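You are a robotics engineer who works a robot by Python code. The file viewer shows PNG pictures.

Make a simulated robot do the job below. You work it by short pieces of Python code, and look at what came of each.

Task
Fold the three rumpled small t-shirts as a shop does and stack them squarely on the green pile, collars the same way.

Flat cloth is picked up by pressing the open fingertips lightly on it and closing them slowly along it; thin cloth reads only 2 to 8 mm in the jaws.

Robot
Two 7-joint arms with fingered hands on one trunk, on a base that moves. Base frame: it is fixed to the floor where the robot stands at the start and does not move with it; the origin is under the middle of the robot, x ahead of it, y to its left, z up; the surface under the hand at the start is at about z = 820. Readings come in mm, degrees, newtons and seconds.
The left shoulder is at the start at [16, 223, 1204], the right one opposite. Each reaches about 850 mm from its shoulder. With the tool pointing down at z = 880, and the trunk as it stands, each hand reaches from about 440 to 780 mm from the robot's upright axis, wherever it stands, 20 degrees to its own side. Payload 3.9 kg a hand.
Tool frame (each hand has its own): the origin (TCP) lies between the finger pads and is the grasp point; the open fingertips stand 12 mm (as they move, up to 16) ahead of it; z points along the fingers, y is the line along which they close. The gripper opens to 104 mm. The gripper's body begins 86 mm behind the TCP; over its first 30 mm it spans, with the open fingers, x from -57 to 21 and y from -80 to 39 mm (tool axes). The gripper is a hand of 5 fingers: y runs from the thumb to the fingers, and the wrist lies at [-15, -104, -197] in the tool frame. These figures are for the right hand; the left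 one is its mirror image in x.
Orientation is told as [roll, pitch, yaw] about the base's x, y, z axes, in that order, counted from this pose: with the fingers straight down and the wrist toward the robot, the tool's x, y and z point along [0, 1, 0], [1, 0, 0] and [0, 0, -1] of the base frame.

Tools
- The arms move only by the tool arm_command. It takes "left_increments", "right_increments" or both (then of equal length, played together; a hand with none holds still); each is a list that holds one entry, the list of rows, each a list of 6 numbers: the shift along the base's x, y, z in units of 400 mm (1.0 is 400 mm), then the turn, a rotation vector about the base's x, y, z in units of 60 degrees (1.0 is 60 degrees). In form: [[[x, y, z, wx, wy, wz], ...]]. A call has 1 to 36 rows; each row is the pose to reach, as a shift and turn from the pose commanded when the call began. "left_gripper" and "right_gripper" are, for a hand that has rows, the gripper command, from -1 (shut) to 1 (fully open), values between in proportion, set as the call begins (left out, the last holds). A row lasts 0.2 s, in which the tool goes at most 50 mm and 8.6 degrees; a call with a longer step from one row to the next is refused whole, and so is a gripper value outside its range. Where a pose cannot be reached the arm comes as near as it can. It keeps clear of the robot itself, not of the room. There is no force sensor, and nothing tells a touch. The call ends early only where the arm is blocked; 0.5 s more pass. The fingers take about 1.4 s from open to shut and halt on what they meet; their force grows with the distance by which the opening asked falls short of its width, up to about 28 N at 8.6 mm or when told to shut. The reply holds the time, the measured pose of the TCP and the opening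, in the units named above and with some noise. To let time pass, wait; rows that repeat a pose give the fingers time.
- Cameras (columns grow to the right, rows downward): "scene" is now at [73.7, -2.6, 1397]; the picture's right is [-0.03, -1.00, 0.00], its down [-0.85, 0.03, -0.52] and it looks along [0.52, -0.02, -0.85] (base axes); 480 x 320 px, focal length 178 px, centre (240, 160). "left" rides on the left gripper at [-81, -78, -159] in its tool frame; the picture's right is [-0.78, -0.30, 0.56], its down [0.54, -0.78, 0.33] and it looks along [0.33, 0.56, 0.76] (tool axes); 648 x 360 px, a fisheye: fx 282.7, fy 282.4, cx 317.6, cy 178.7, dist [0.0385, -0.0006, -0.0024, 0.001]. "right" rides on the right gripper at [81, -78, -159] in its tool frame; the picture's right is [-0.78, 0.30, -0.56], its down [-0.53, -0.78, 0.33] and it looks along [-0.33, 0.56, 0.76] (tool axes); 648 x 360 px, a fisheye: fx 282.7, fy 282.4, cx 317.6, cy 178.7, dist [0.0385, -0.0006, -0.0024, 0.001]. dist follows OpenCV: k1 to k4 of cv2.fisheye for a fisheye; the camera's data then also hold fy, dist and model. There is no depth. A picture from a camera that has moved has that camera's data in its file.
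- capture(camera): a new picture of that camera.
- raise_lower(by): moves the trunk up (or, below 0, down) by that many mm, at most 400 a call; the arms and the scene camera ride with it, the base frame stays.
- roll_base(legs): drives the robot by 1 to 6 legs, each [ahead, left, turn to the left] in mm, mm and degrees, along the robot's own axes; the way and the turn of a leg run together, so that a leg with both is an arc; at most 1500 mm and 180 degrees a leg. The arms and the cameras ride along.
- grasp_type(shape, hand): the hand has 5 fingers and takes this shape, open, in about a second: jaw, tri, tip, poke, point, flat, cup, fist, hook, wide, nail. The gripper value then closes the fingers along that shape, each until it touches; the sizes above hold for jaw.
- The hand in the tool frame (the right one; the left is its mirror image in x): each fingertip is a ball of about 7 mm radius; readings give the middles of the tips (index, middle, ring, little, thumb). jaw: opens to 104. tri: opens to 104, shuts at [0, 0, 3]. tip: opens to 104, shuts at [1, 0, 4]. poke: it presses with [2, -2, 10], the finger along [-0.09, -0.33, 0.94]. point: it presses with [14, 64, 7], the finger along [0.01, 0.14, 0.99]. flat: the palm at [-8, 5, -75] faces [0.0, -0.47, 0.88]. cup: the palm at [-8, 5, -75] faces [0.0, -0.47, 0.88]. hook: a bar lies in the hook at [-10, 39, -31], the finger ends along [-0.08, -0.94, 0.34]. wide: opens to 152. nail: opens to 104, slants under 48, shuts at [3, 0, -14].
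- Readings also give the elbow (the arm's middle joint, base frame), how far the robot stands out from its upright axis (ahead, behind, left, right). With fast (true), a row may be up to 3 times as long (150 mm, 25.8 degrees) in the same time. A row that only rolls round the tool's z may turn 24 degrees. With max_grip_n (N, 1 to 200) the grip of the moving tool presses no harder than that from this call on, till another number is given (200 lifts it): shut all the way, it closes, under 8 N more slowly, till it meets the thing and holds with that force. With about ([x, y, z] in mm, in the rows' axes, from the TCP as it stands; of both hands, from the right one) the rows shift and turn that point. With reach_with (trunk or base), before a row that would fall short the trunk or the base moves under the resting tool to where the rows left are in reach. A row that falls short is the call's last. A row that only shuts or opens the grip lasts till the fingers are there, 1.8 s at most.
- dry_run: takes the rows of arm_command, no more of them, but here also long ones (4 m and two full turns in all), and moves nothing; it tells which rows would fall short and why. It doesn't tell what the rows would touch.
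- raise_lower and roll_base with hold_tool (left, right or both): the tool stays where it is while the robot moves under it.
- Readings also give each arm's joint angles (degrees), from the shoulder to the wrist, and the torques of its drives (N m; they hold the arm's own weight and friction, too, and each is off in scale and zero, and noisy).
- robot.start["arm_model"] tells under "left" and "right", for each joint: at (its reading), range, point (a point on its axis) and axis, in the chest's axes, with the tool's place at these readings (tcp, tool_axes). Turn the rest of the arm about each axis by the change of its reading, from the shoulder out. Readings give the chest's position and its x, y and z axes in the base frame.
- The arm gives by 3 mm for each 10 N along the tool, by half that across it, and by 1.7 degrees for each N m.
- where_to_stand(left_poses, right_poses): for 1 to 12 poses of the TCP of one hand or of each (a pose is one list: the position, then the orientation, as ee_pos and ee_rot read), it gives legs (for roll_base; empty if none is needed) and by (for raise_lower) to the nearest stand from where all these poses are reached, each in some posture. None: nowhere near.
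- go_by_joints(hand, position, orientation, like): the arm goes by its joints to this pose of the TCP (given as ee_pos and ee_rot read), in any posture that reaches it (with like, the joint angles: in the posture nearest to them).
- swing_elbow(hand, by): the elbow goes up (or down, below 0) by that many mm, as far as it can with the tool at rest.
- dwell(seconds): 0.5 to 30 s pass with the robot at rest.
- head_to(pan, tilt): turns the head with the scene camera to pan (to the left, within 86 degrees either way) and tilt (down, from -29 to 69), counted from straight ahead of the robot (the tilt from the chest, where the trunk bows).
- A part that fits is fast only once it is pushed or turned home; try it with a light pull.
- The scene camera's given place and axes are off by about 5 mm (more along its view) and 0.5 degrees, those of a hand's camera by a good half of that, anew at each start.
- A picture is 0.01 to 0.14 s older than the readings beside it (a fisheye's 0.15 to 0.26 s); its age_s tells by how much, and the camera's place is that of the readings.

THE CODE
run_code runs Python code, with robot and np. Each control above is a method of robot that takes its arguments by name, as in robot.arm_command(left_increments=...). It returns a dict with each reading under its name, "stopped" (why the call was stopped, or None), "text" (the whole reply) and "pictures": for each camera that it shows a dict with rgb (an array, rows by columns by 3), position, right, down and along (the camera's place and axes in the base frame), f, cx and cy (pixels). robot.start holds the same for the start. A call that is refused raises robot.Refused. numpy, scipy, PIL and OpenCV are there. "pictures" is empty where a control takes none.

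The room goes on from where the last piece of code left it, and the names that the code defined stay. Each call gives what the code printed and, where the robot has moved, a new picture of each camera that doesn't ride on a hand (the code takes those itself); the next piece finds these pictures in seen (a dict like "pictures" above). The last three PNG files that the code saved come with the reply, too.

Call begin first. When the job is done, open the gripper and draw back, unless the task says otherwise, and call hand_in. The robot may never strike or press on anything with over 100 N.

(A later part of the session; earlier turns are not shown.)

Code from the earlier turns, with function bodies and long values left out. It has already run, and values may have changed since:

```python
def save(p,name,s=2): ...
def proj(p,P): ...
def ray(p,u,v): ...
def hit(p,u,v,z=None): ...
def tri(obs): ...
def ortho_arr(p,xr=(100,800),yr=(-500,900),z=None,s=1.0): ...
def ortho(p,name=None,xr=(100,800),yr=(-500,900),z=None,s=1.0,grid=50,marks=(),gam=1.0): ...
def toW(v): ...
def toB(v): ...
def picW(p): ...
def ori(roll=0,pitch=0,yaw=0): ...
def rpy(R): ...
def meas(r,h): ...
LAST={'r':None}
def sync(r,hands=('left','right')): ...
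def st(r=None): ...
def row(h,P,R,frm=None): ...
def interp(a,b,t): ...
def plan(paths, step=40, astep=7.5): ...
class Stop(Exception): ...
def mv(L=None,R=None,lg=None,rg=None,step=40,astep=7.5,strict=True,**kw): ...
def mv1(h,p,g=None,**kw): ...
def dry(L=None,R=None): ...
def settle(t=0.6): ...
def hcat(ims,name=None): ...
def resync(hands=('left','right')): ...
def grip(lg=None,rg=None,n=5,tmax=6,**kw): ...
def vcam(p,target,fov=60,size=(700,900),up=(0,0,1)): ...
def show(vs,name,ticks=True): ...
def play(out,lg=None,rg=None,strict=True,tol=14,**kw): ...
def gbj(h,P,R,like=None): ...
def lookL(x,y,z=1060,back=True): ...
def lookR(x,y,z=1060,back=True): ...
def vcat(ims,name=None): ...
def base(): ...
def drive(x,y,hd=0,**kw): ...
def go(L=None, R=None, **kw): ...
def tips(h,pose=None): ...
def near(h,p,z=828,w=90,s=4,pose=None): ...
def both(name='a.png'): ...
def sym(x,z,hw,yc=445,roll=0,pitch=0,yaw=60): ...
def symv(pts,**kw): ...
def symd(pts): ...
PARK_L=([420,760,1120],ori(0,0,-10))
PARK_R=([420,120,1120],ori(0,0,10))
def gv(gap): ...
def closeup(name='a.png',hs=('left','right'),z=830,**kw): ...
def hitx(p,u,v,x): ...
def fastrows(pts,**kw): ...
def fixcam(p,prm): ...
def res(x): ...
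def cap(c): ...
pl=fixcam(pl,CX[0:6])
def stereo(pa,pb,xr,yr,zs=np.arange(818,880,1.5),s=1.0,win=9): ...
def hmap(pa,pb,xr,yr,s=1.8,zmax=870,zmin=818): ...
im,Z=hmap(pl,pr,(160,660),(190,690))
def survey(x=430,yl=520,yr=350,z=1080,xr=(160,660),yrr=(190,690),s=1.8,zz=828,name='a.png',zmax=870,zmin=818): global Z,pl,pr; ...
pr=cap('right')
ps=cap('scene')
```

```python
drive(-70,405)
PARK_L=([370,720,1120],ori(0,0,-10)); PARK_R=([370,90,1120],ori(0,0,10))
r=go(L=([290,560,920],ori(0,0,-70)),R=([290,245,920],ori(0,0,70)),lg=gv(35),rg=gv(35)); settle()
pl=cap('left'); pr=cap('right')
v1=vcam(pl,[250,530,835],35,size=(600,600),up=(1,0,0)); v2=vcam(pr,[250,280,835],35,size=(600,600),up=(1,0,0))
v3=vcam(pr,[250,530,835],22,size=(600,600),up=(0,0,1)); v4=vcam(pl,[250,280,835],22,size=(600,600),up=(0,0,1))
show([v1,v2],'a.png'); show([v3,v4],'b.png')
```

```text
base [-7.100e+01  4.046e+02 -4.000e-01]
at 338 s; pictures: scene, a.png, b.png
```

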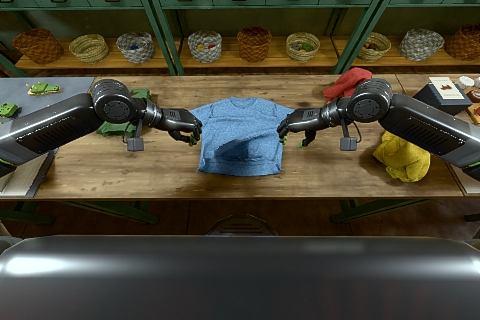

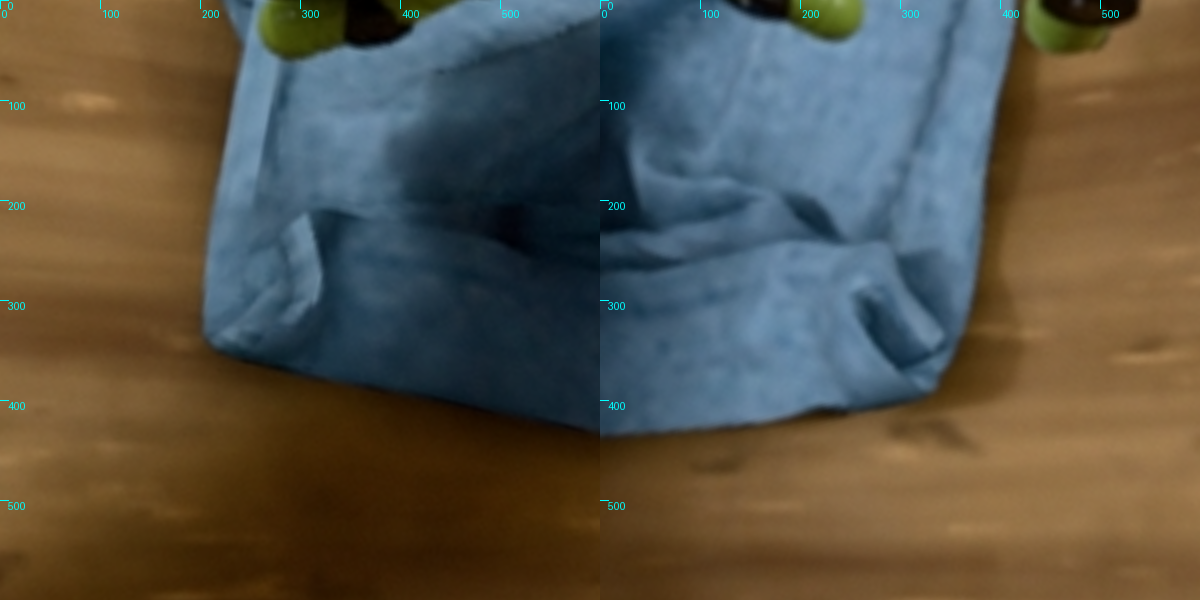

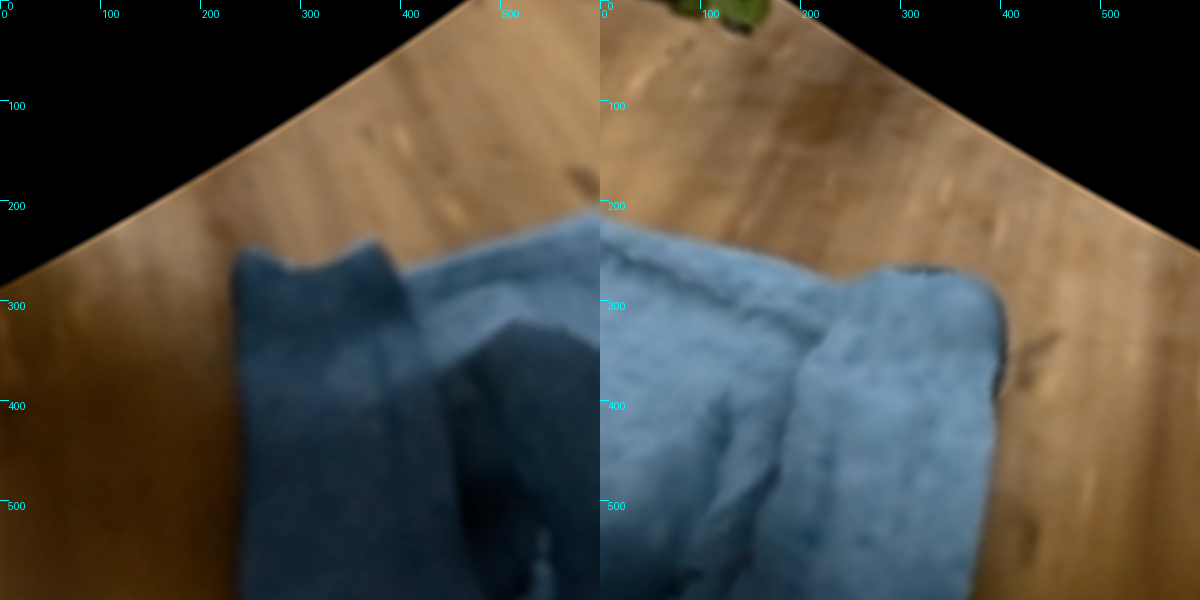

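```python
A=tri([(v1,303,215),(v3,370,240)]); B=tri([(v2,290,325),(v4,330,268)]); print(A,B)
r=go(L=([255,535,880],ori(0,0,-85)),R=([243,276,880],ori(0,0,85)),lg=gv(30),rg=gv(30))
closeup('b.png',z=848,w=60,s=5)
r=mv(L=([255,535,846],None),R=([243,276,848],None),step=15)
r=grip(lg=-1,rg=-1)
r=mv(L=([245,537,890],None),R=([235,274,890],None),step=15); settle()
pl=cap('left'); pr=cap('right'); both('a.png')
```

```text
(array([270.32283182, 533.93732501, 849.66817901]), [np.float64(0.2100777056823331), np.float64(0.21007770568233505)]) (array([241.20718968, 279.06206918, 846.04443657]), [np.float64(0.7664870573053568), np.float64(0.7664870573053082)])
gaps 0.0 0.0 t 346.9
at 349 s; pictures: scene, b.png, a.png
```

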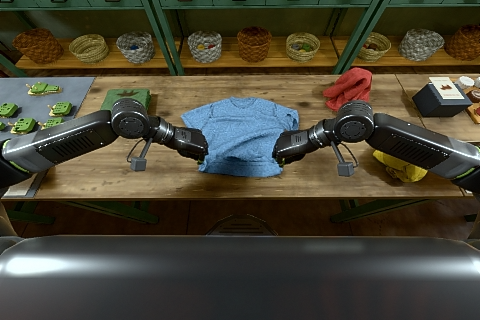

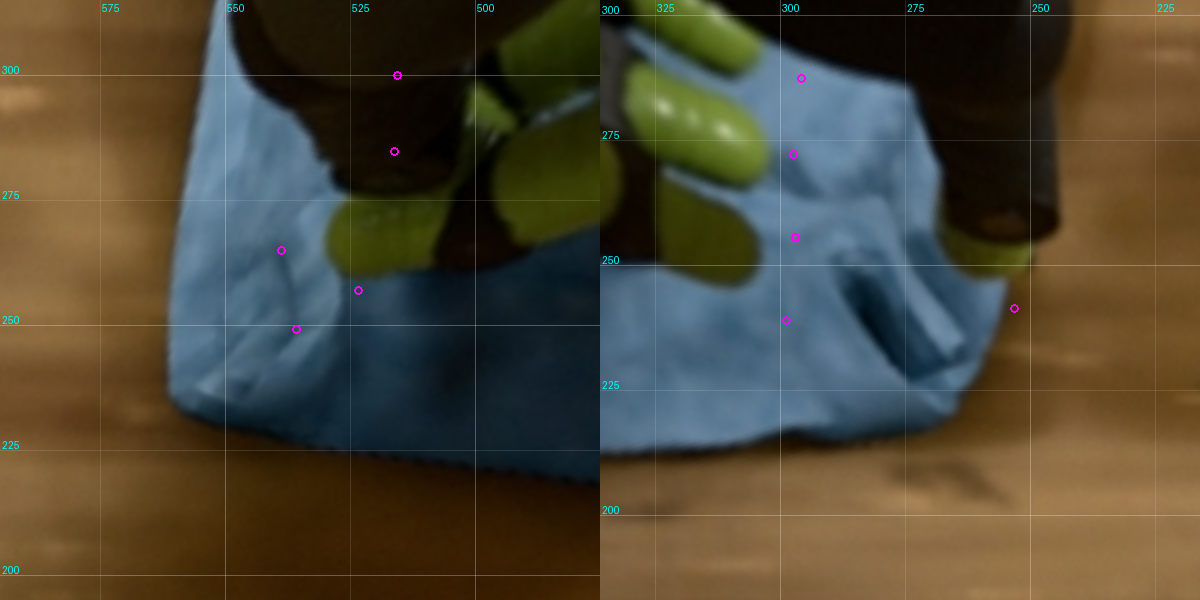

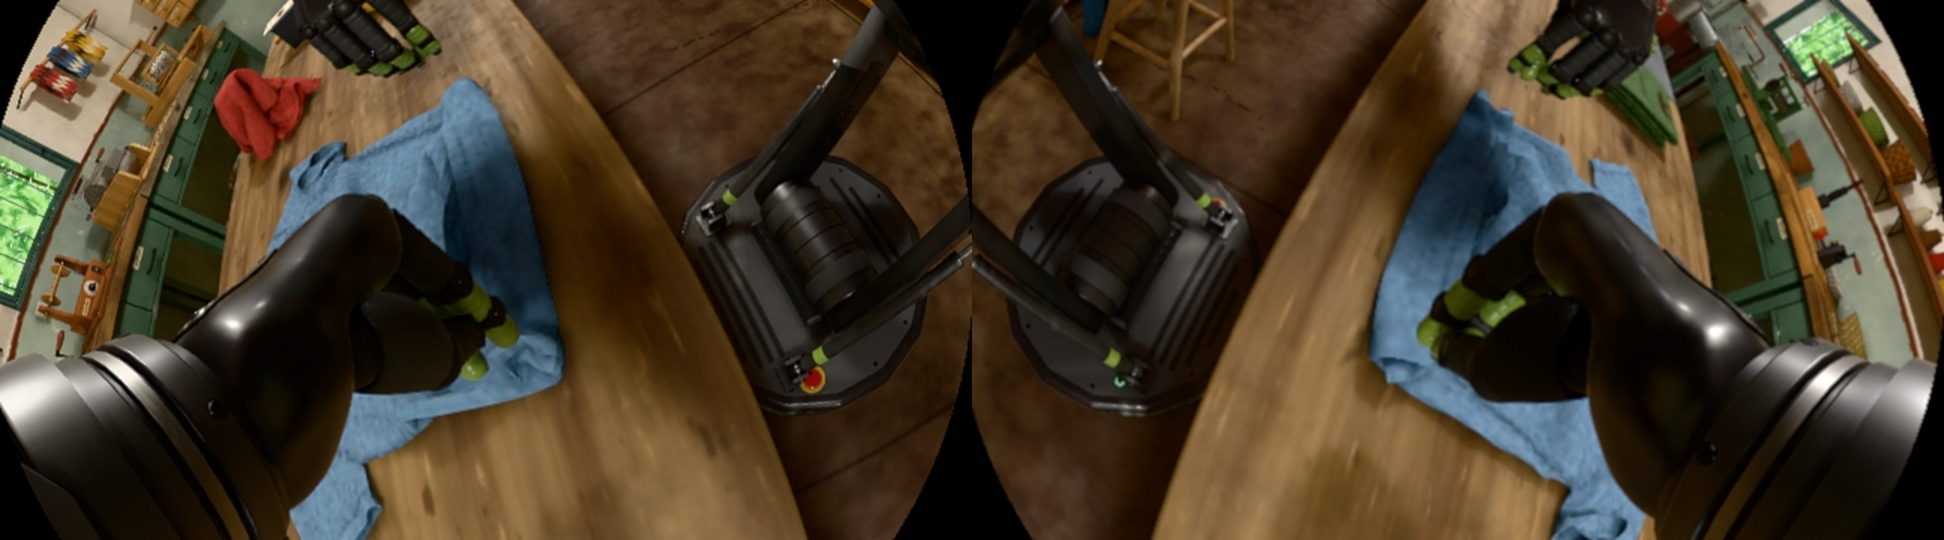

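```python
print(LAST['r']['left_fingertips'],LAST['r']['right_fingertips'])
r=mv(L=([290,560,930],None),R=([290,245,930],None))
r=grip(lg=1,rg=1); print(r['left_fingertips'],r['right_fingertips'])
r=grip(lg=gv(34),rg=gv(34)); print(r['left_fingertips'],r['right_fingertips'])
```

```text
[[-6.9, 0.8, 3.2], [10.4, -6.4, -1.6], [28.0, 2.6, -0.1], [41.7, 5.2, -11.7], [0.8, 13.2, -4.0]] [[6.3, 5.4, 4.6], [-11.1, 3.4, 5.1], [-28.5, 4.5, 0.1], [-43.1, 6.2, -12.5], [-1.9, 0.8, 0.7]]
gaps 95.4 101.6 t 358.4
[[-5.7, 58.9, 1.5], [11.0, 59.0, 3.7], [26.5, 59.4, 0.2], [43.8, 54.0, -16.3], [-0.1, -59.2, 1.4]] [[6.6, 57.7, 3.1], [-11.1, 59.2, 4.0], [-27.2, 59.6, 0.3], [-43.1, 57.1, -18.9], [-0.2, -60.3, 2.3]]
gaps 33.6 33.0 t 361.2
[[-5.7, 24.2, 4.5], [10.4, 23.8, 3.8], [26.2, 24.4, 0.2], [43.3, 27.3, -11.5], [0.1, -25.2, 3.6]] [[5.6, 24.2, 3.7], [-10.3, 23.8, 4.0], [-27.5, 25.3, 0.4], [-42.2, 26.0, -12.0], [0.1, -25.5, 3.4]]
at 361 s; pictures: scene
```

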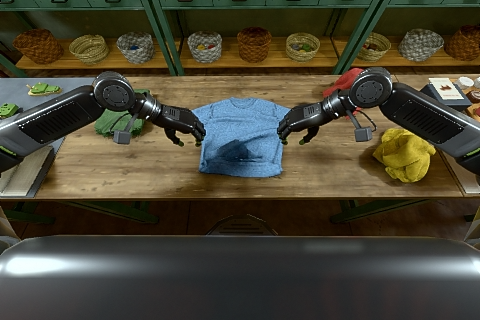

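```python
drive(-170,402)
r=go(L=([305,540,880],ori(0,0,-85)),R=([305,263,880],ori(0,0,85)),lg=gv(36),rg=gv(36))
closeup('b.png',z=830,w=60,s=5)
r=mv(L=([305,540,831],None),R=([305,263,831],None),step=15)
r=grip(lg=-1,rg=-1,max_grip_n=14); print(r['left_fingertips'],r['right_fingertips'])
r=mv(L=([290,540,950],None),R=([290,263,950],None),step=20); settle(1)
pl=cap('left'); pr=cap('right'); both('a.png')
```

```text
base [-1.700e+02  4.008e+02 -4.000e-01]
gaps 0.0 0.2 t 370.7
[[-4.0, 3.7, 5.3], [10.4, 5.0, 4.2], [26.8, 0.8, 1.5], [43.0, 1.2, -11.6], [1.3, -8.3, 3.4]] [[6.8, 4.0, 3.7], [-10.3, 3.0, 4.7], [-26.7, 0.4, 0.6], [-43.0, 2.2, -12.2], [0.3, -7.6, 3.9]]
at 373 s; pictures: scene, b.png, a.png
```

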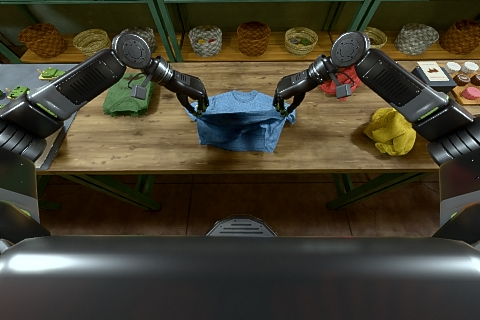

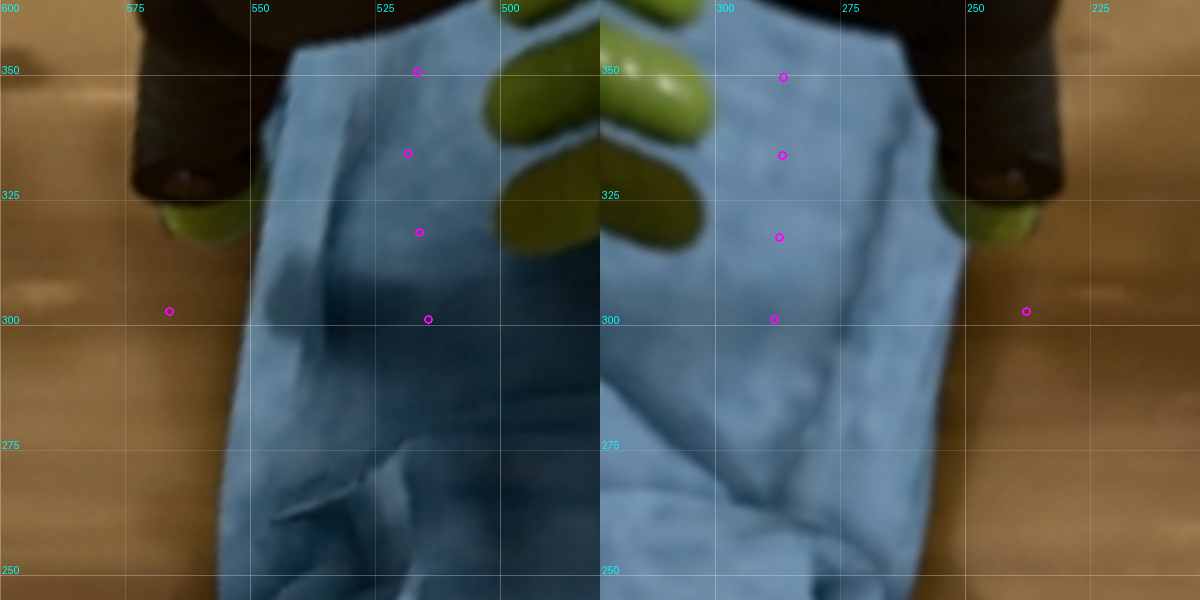

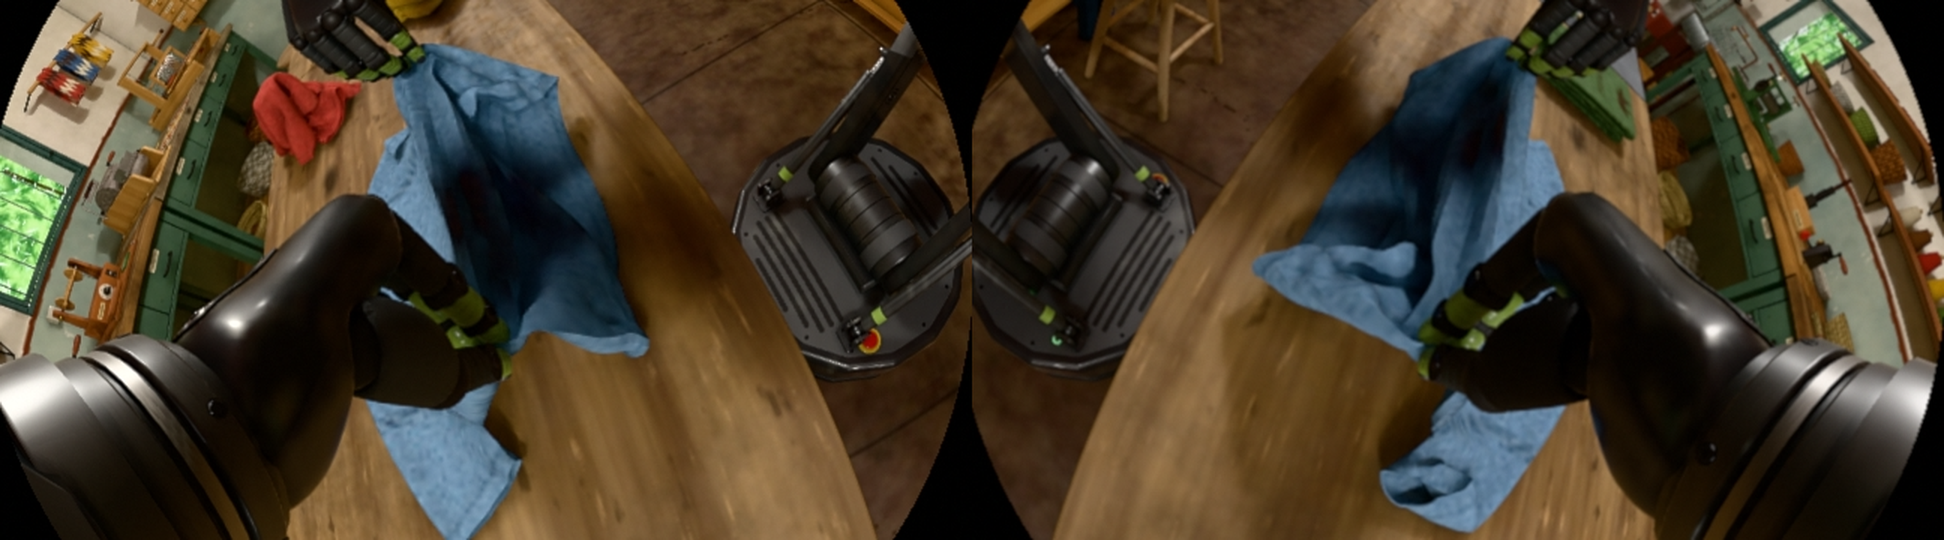

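```python
r=mv(L=[([200,543,930],None),([185,545,836],None)],R=[([200,260,930],None),([185,258,836],None)],step=20); settle(0.8)
r=grip(lg=gv(45),rg=gv(45))
r=mv(L=[([190,550,900],None),([300,640,1030],ori(0,0,-40))],R=[([190,253,900],None),([300,160,1030],ori(0,0,40))])
PARK_L=([300,720,1120],ori(0,0,-10)); PARK_R=([300,90,1120],ori(0,0,10))
r=mv(L=PARK_L,R=PARK_R)
survey(x=300,yl=490,yr=310,xr=(40,540),yrr=(140,670),s=1.7)
```

```text
gaps 44.8 45.1 t 382.7
at 394 s; pictures: scene, a.png
```

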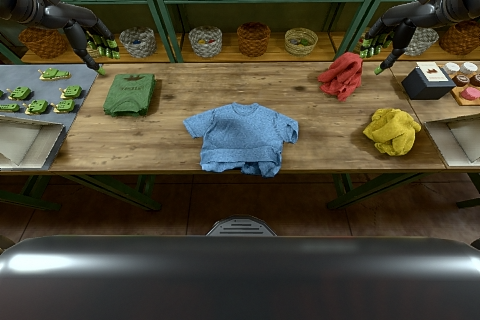

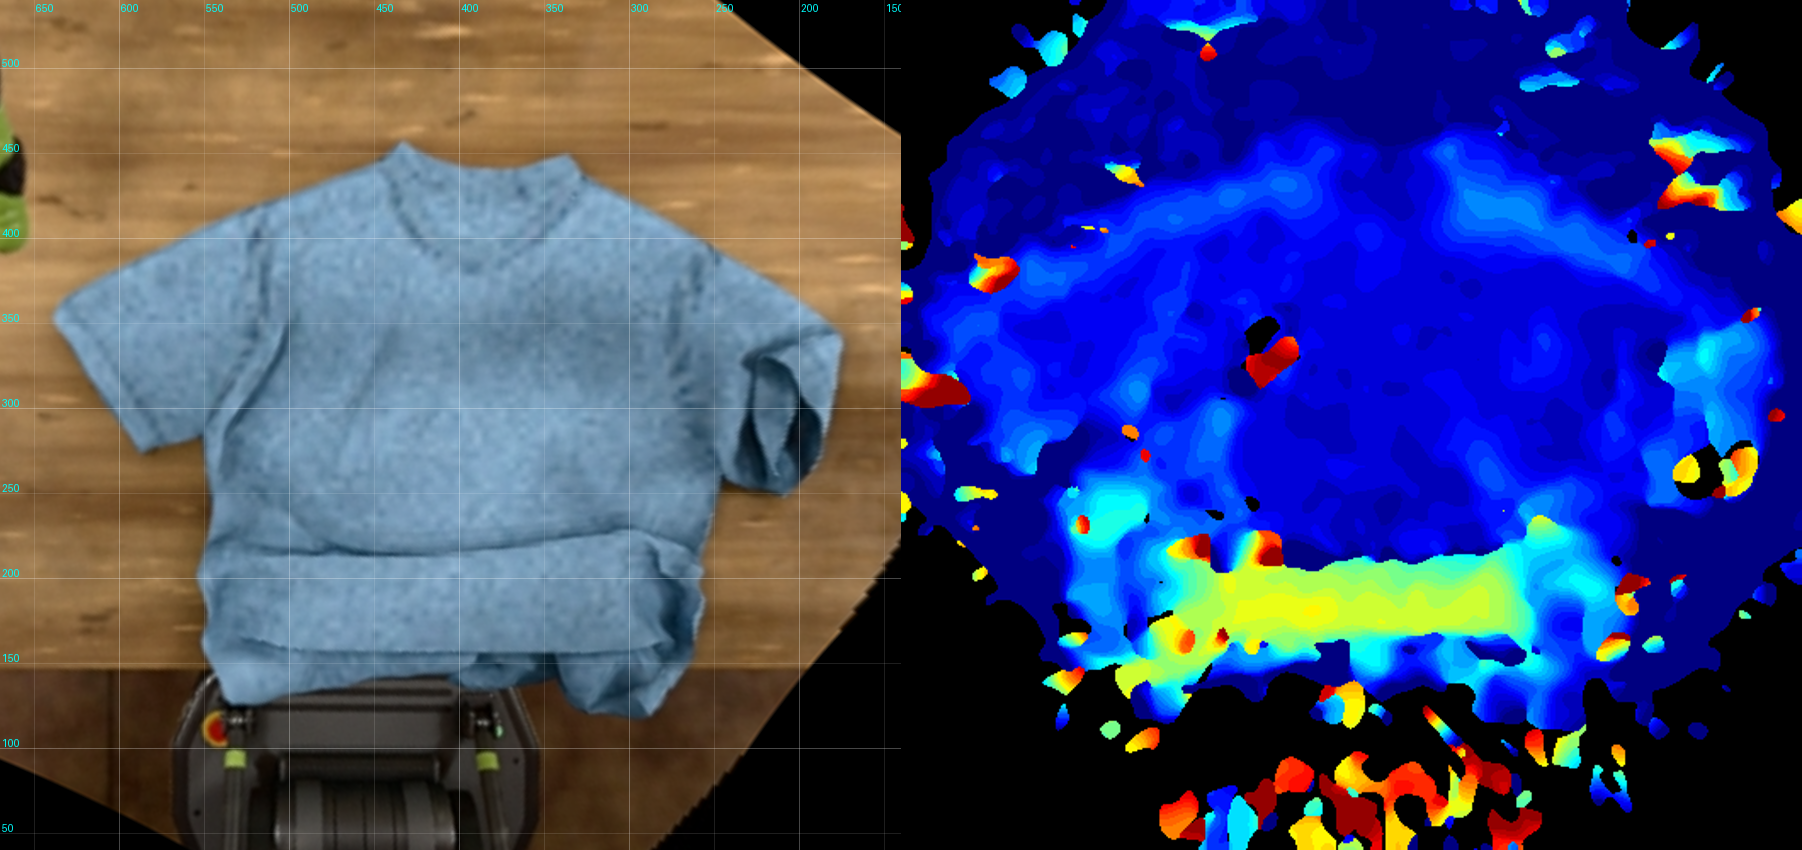

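```python
drive(-40,400)
r=go(L=([402,535,880],ori(0,0,-70)),R=([383,258,880],ori(0,0,62)),lg=gv(36),rg=gv(36))
closeup('b.png',z=828,w=60,s=5)
r=mv(L=([402,535,831],None),R=([383,258,831],None),step=15)
r=grip(lg=-1,rg=-1); print(r['left_fingertips'],r['right_fingertips'])
r=mv(L=[([410,537,842],None),([590,545,842],None)],R=[([391,258,842],None),([590,262,842],None)],step=20); settle(0.6)
ps=cap('scene'); ortho(ps,'a.png',xr=(140,700),yr=(130,690),z=826,s=1.6); st()
```

```text
base [-4.020e+01  4.033e+02 -3.000e-01]
gaps 0.0 0.1 t 405.1
[[-4.8, 10.9, 4.4], [10.5, 4.3, 4.8], [27.6, 0.9, 0.7], [43.6, 2.3, -11.5], [-1.3, -6.5, 3.4]] [[6.9, 1.5, 3.6], [-11.6, 0.5, 4.0], [-27.3, 0.4, 0.4], [-42.6, 1.7, -12.0], [0.1, -10.8, 4.4]]
left [588.8 543.9 839.3] [  0.1  -0.1 -70. ] gap 0.0 err [-1.2 -1.1 -2.7] q [67.0, 17.8, -64.0, 35.7, 96.1, -62.5, -65.8] elb [ 272.  707. 1090.]
right [588.7 261.2 842.9] [-0.3  0.  62.2] gap 0.1 err [-1.3 -0.8  0.9] q [64.3, 19.5, -59.7, 43.4, 87.0, -59.7, -53.4] elb [ 258.   86. 1079.]
base [-40. 403.] -0.3 chest [ -61.  402. 1211.] t 409.1 stopped None
at 409 s; pictures: scene, b.png, a.png
```

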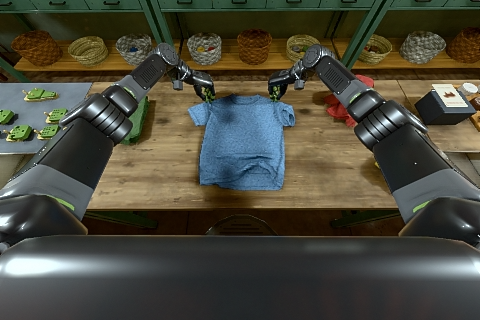

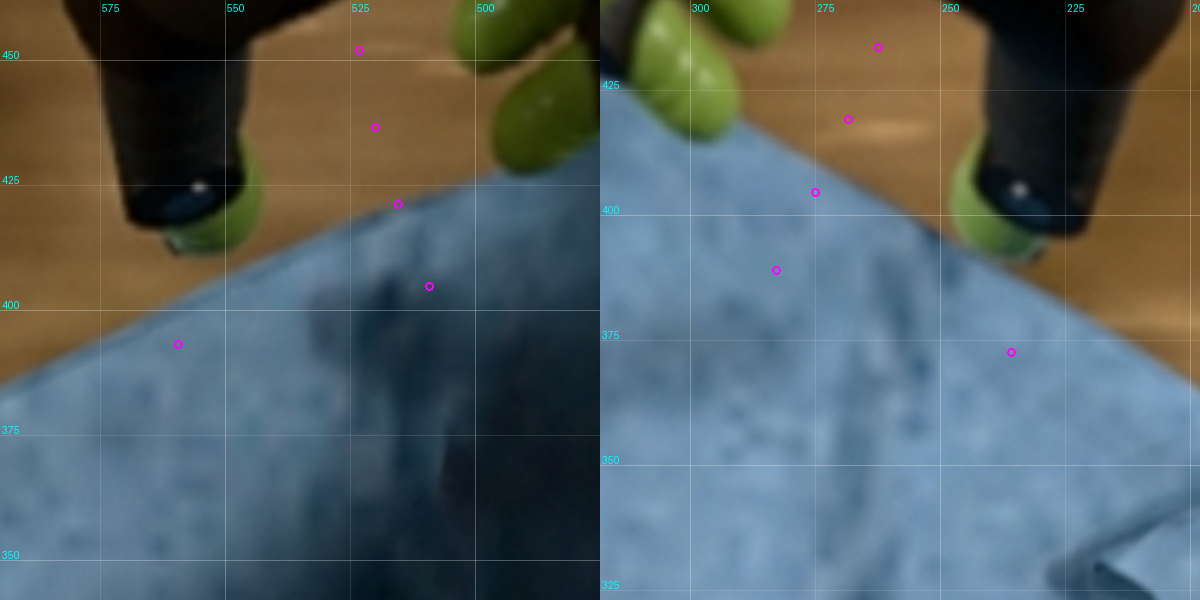

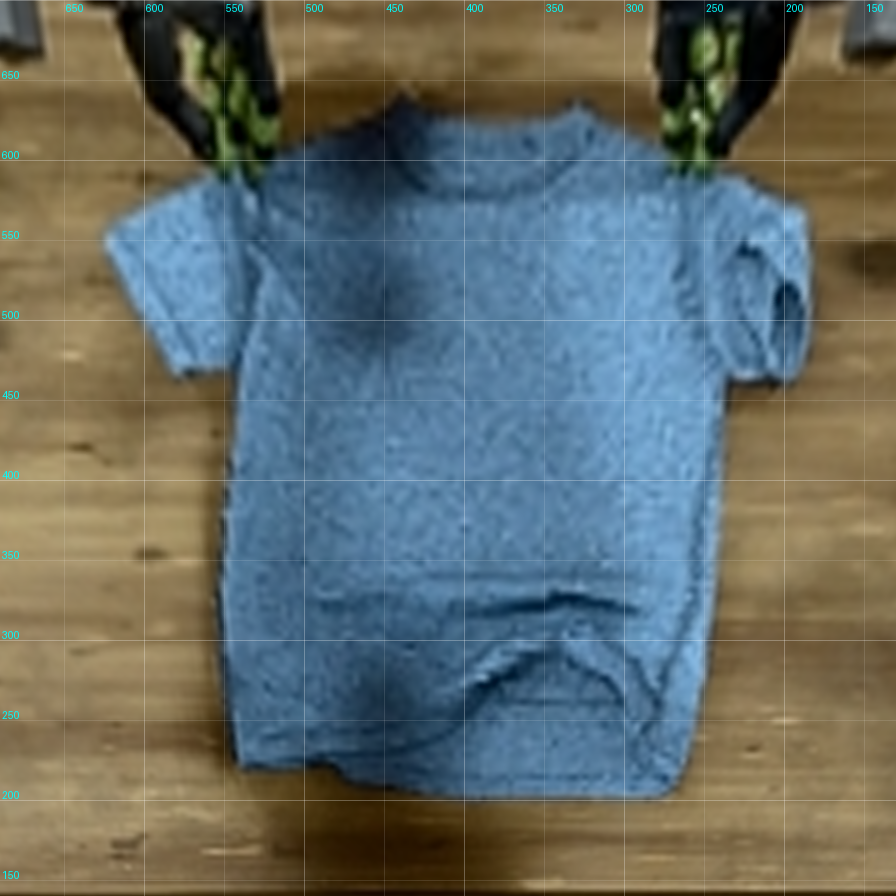

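```python
r=mv(L=([590,547,833],None),R=([590,258,833],None),step=20)
r=grip(lg=gv(40),rg=gv(40))
r=mv(L=([585,550,900],None),R=([585,255,900],None))
PARK_L=([400,720,1120],ori(0,0,-10)); PARK_R=([400,90,1120],ori(0,0,10))
r=mv(L=PARK_L,R=PARK_R)
survey(x=420,yl=490,yr=310,xr=(160,680),yrr=(140,670),s=1.7)
```

```text
gaps 28.8 25.9 t 412.9
at 424 s; pictures: scene, a.png
```

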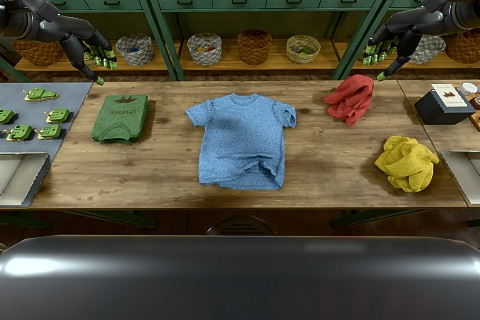

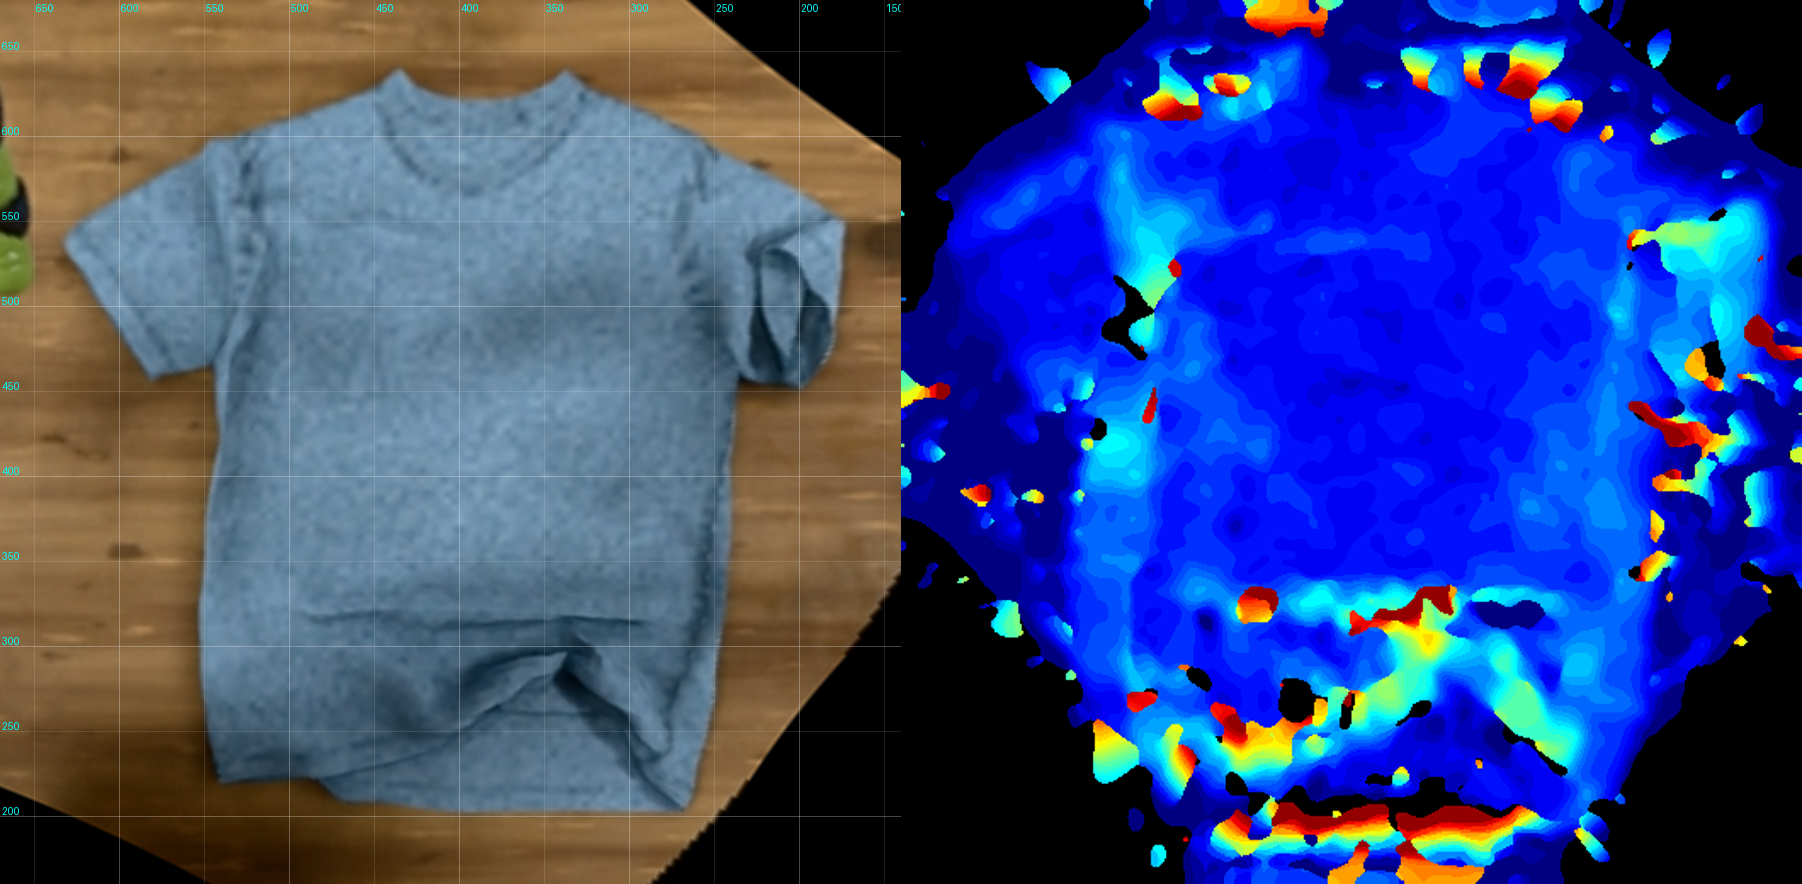

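```python
r=go(R=([290,345,885],ori(0,0,20)),rg=gv(40))
closeup('b.png',hs=('right',),z=845,w=70,s=4)
r=mv(R=([290,345,839],None),step=15)
r=grip(rg=-1); print(r['right_fingertips'])
r=mv(R=[([275,348,855],None),([212,355,845],None)],step=15); settle()
pr=cap('right'); save(pr,'a.png',2)
```

```text
gaps 39.5 0.0 t 433.1
[[6.1, 3.6, 3.8], [-10.8, 2.1, 4.9], [-28.8, 0.1, 0.0], [-42.8, 2.3, -12.4], [-1.4, -9.8, 5.2]]
at 436 s; pictures: scene, b.png, a.png
```

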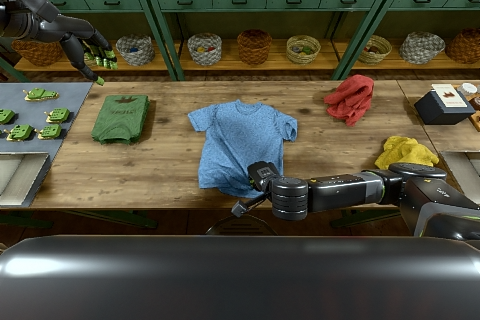

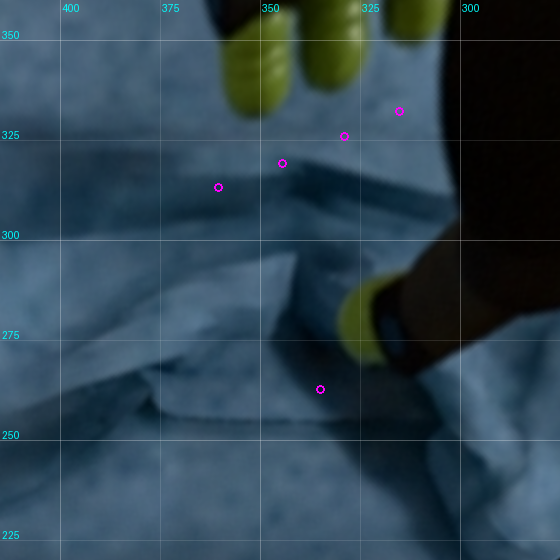

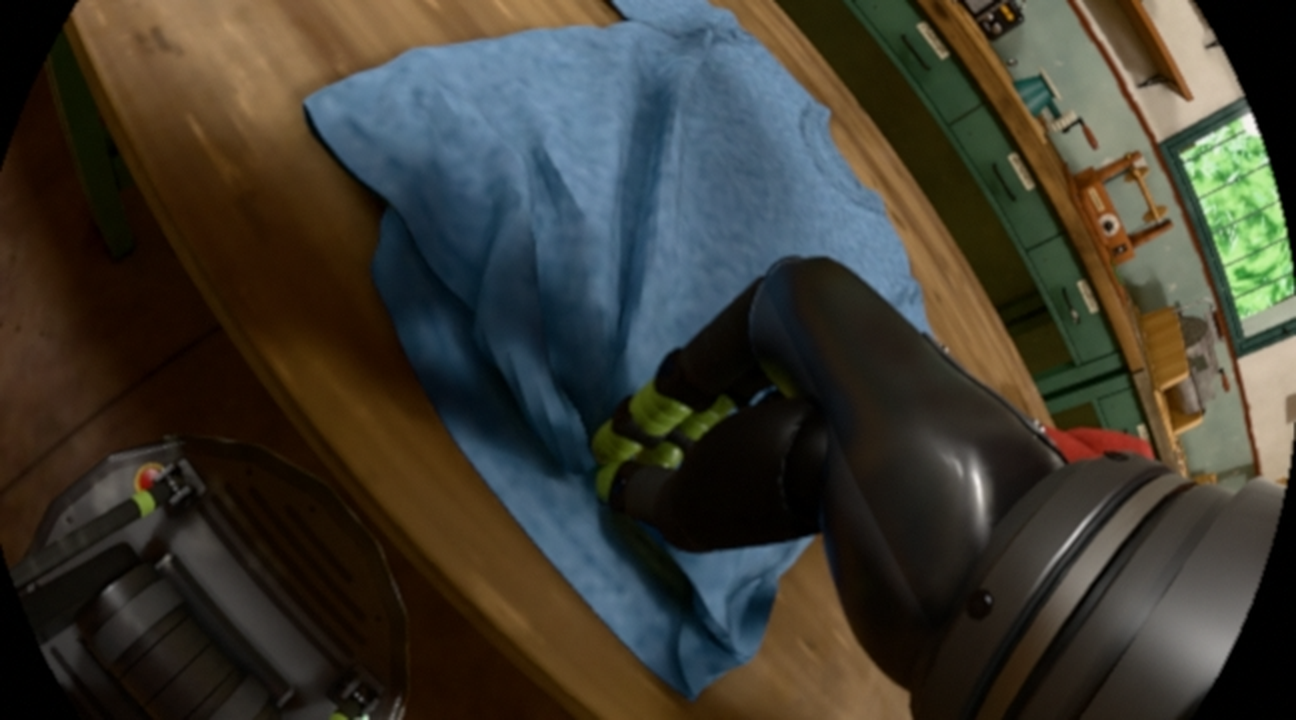

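```python
r=grip(rg=gv(50))
r=mv(R=[([230,345,885],ori(0,0,30)),([330,250,1000],ori(0,0,30))]); mv(R=PARK_R)
survey(x=380,yl=490,yr=310,xr=(130,650),yrr=(140,670),s=1.7)
```

```text
gaps 39.5 49.7 t 441.4
at 453 s; pictures: scene, a.png
```

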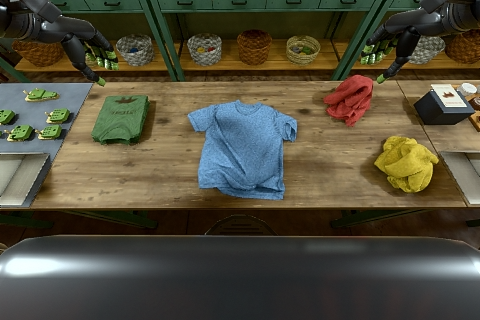

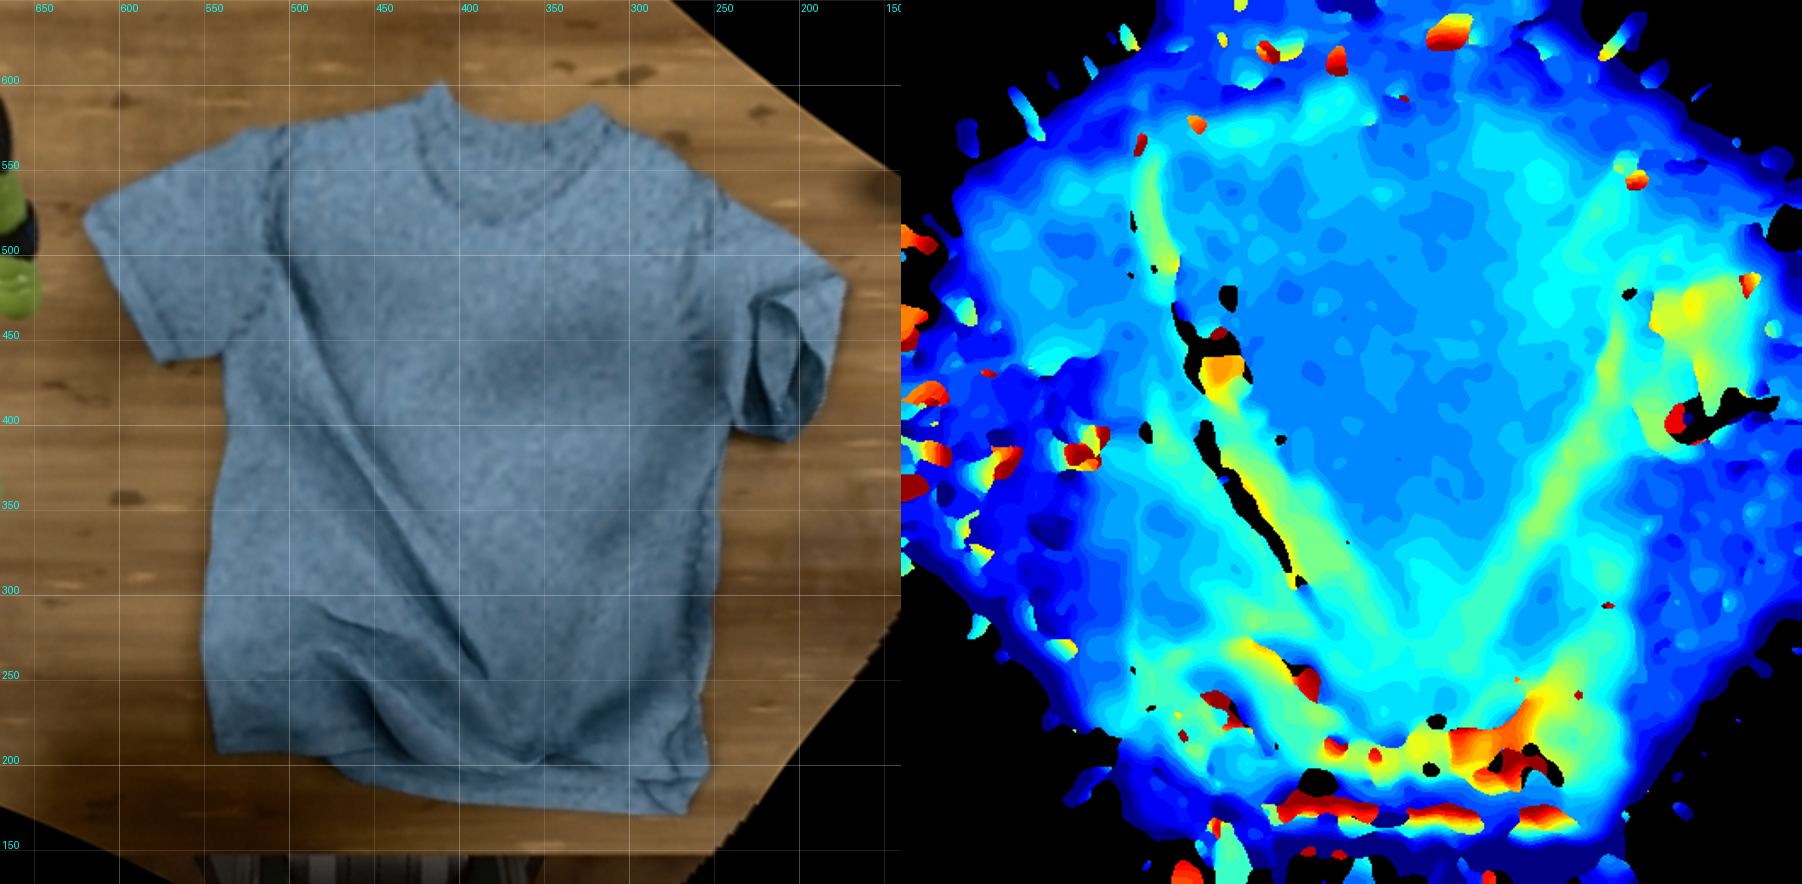

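```python
drive(-110,402)
r=go(L=([219,535,880],ori(0,0,-85)),R=([186,275,880],ori(0,0,85)),lg=gv(30),rg=gv(30))
closeup('b.png',z=828,w=60,s=5)
```

```text
base [-110.3  399.4   -0.5]
at 460 s; pictures: scene, b.png
```

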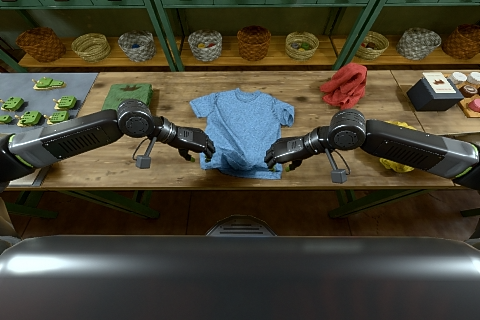

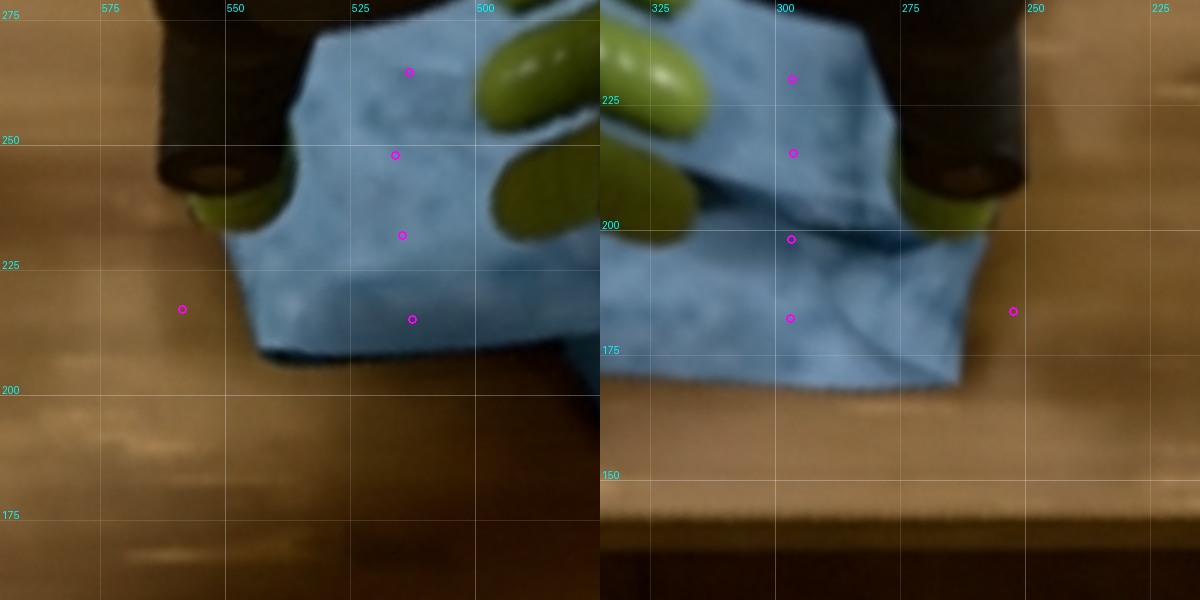

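```python
r=mv(L=([220,536,831],None),R=([185,272,831],None),step=15)
r=grip(lg=-1,rg=-1); print(r['left_fingertips'],r['right_fingertips'])
r=mv(L=([260,540,960],None),R=([240,268,960],None),step=20); settle(); st()
ps=cap('scene'); v=vcam(ps,[280,400,900],50,size=(900,700)); show([v],'b.png')
pl=cap('left'); pr=cap('right'); both('a.png')
```

```text
gaps 0.2 0.0 t 463.4
[[-6.8, 5.0, 5.5], [10.4, 2.2, 4.9], [26.6, -0.3, 0.2], [43.4, 1.7, -12.6], [-0.2, -6.2, 4.0]] [[4.1, 0.3, 2.5], [-11.0, 7.3, 3.7], [-27.8, -0.6, 0.0], [-42.9, 2.0, -12.3], [-1.7, -4.4, 4.0]]
left [258.  538.9 958.8] [  0.1   0.1 -84.8] gap 0.2 err [-2.  -1.1 -1.2] q [66.5, 57.7, -71.0, 117.7, 95.7, -61.5, -31.1] elb [  85.  890. 1141.]
right [237.3 266.8 957.9] [ 0.   0.  84.7] gap 0.0 err [-2.7 -1.2 -2.1] q [63.6, 57.6, -68.8, 121.4, 93.2, -62.1, -28.1] elb [  75.  -91. 1132.]
base [-110.  399.] -0.5 chest [-135.  401. 1214.] t 466.7 stopped None
at 467 s; pictures: scene, b.png, a.png
```

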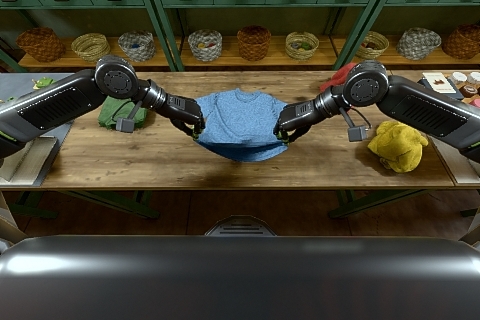

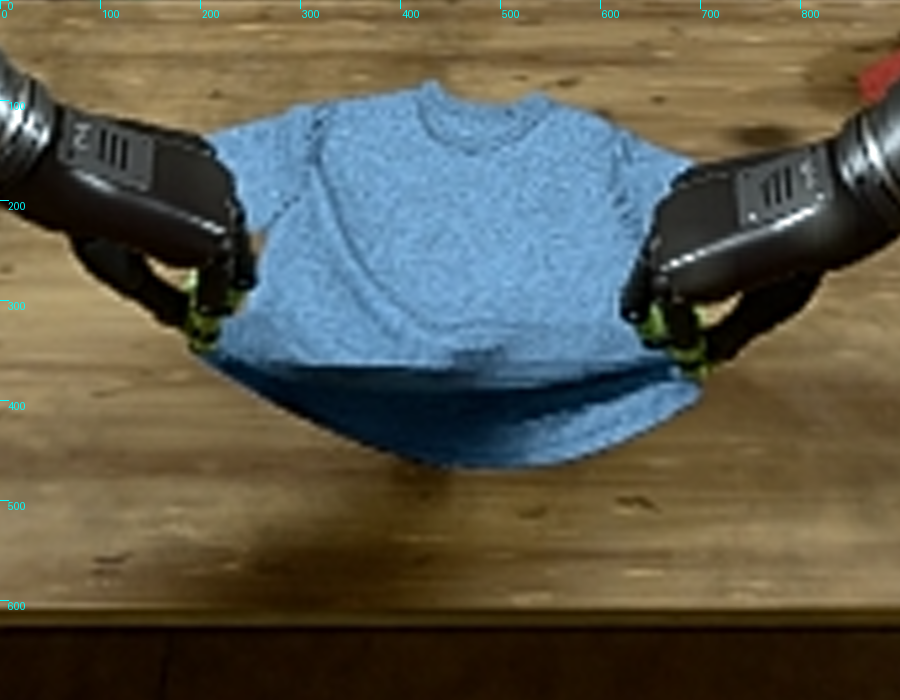

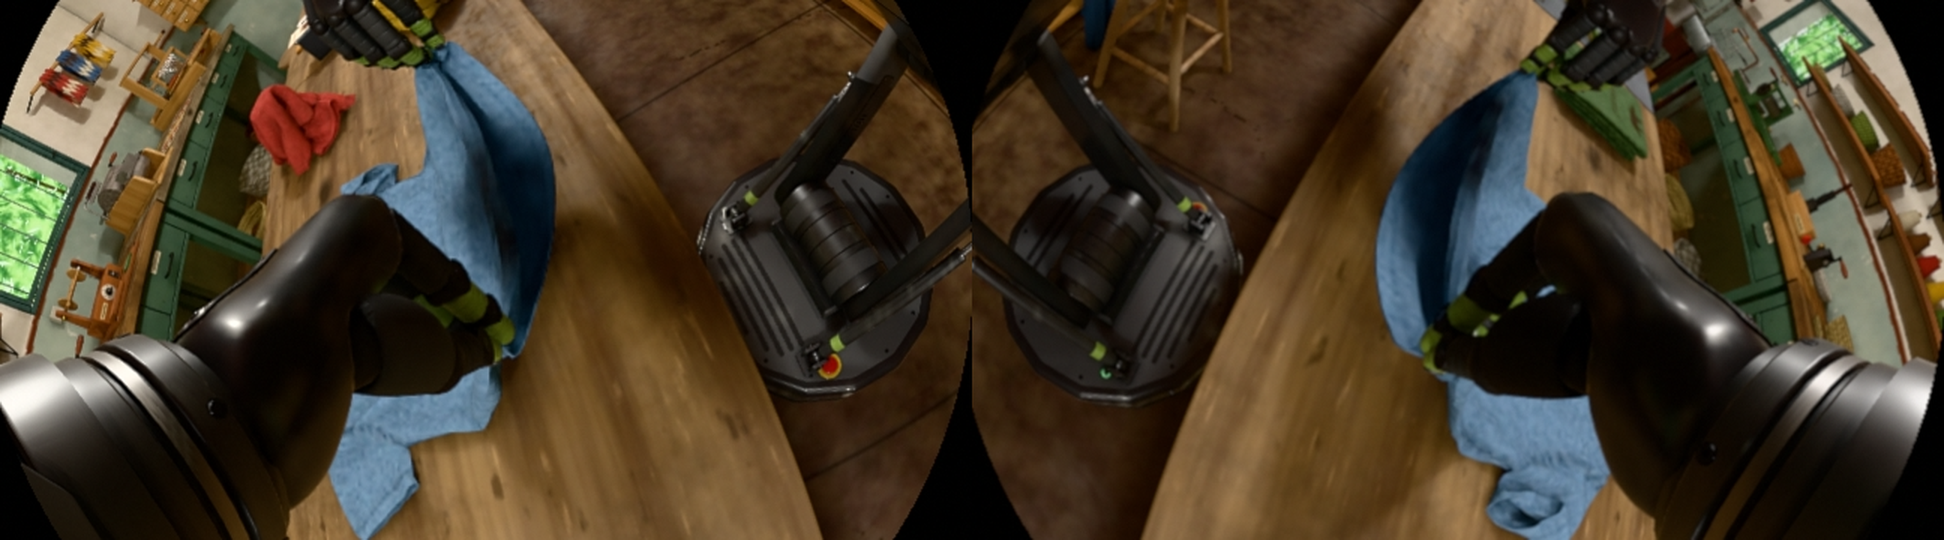

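```python
r=mv(L=[([205,528,880],None),([192,524,834],None)],R=[([185,254,880],None),([174,250,834],None)],step=15)
r=grip(lg=gv(45),rg=gv(45))
r=mv(L=[([200,530,900],None),([300,640,1030],ori(0,0,-40))],R=[([185,245,900],None),([300,160,1030],ori(0,0,40))])
drive(-40,390)
r=mv(L=PARK_L,R=PARK_R)
survey(x=380,yl=470,yr=300,xr=(130,650),yrr=(120,650),s=1.7)
```

```text
gaps 44.7 44.4 t 473.9
base [-3.810e+01  3.942e+02 -3.000e-01]
at 486 s; pictures: scene, a.png
```

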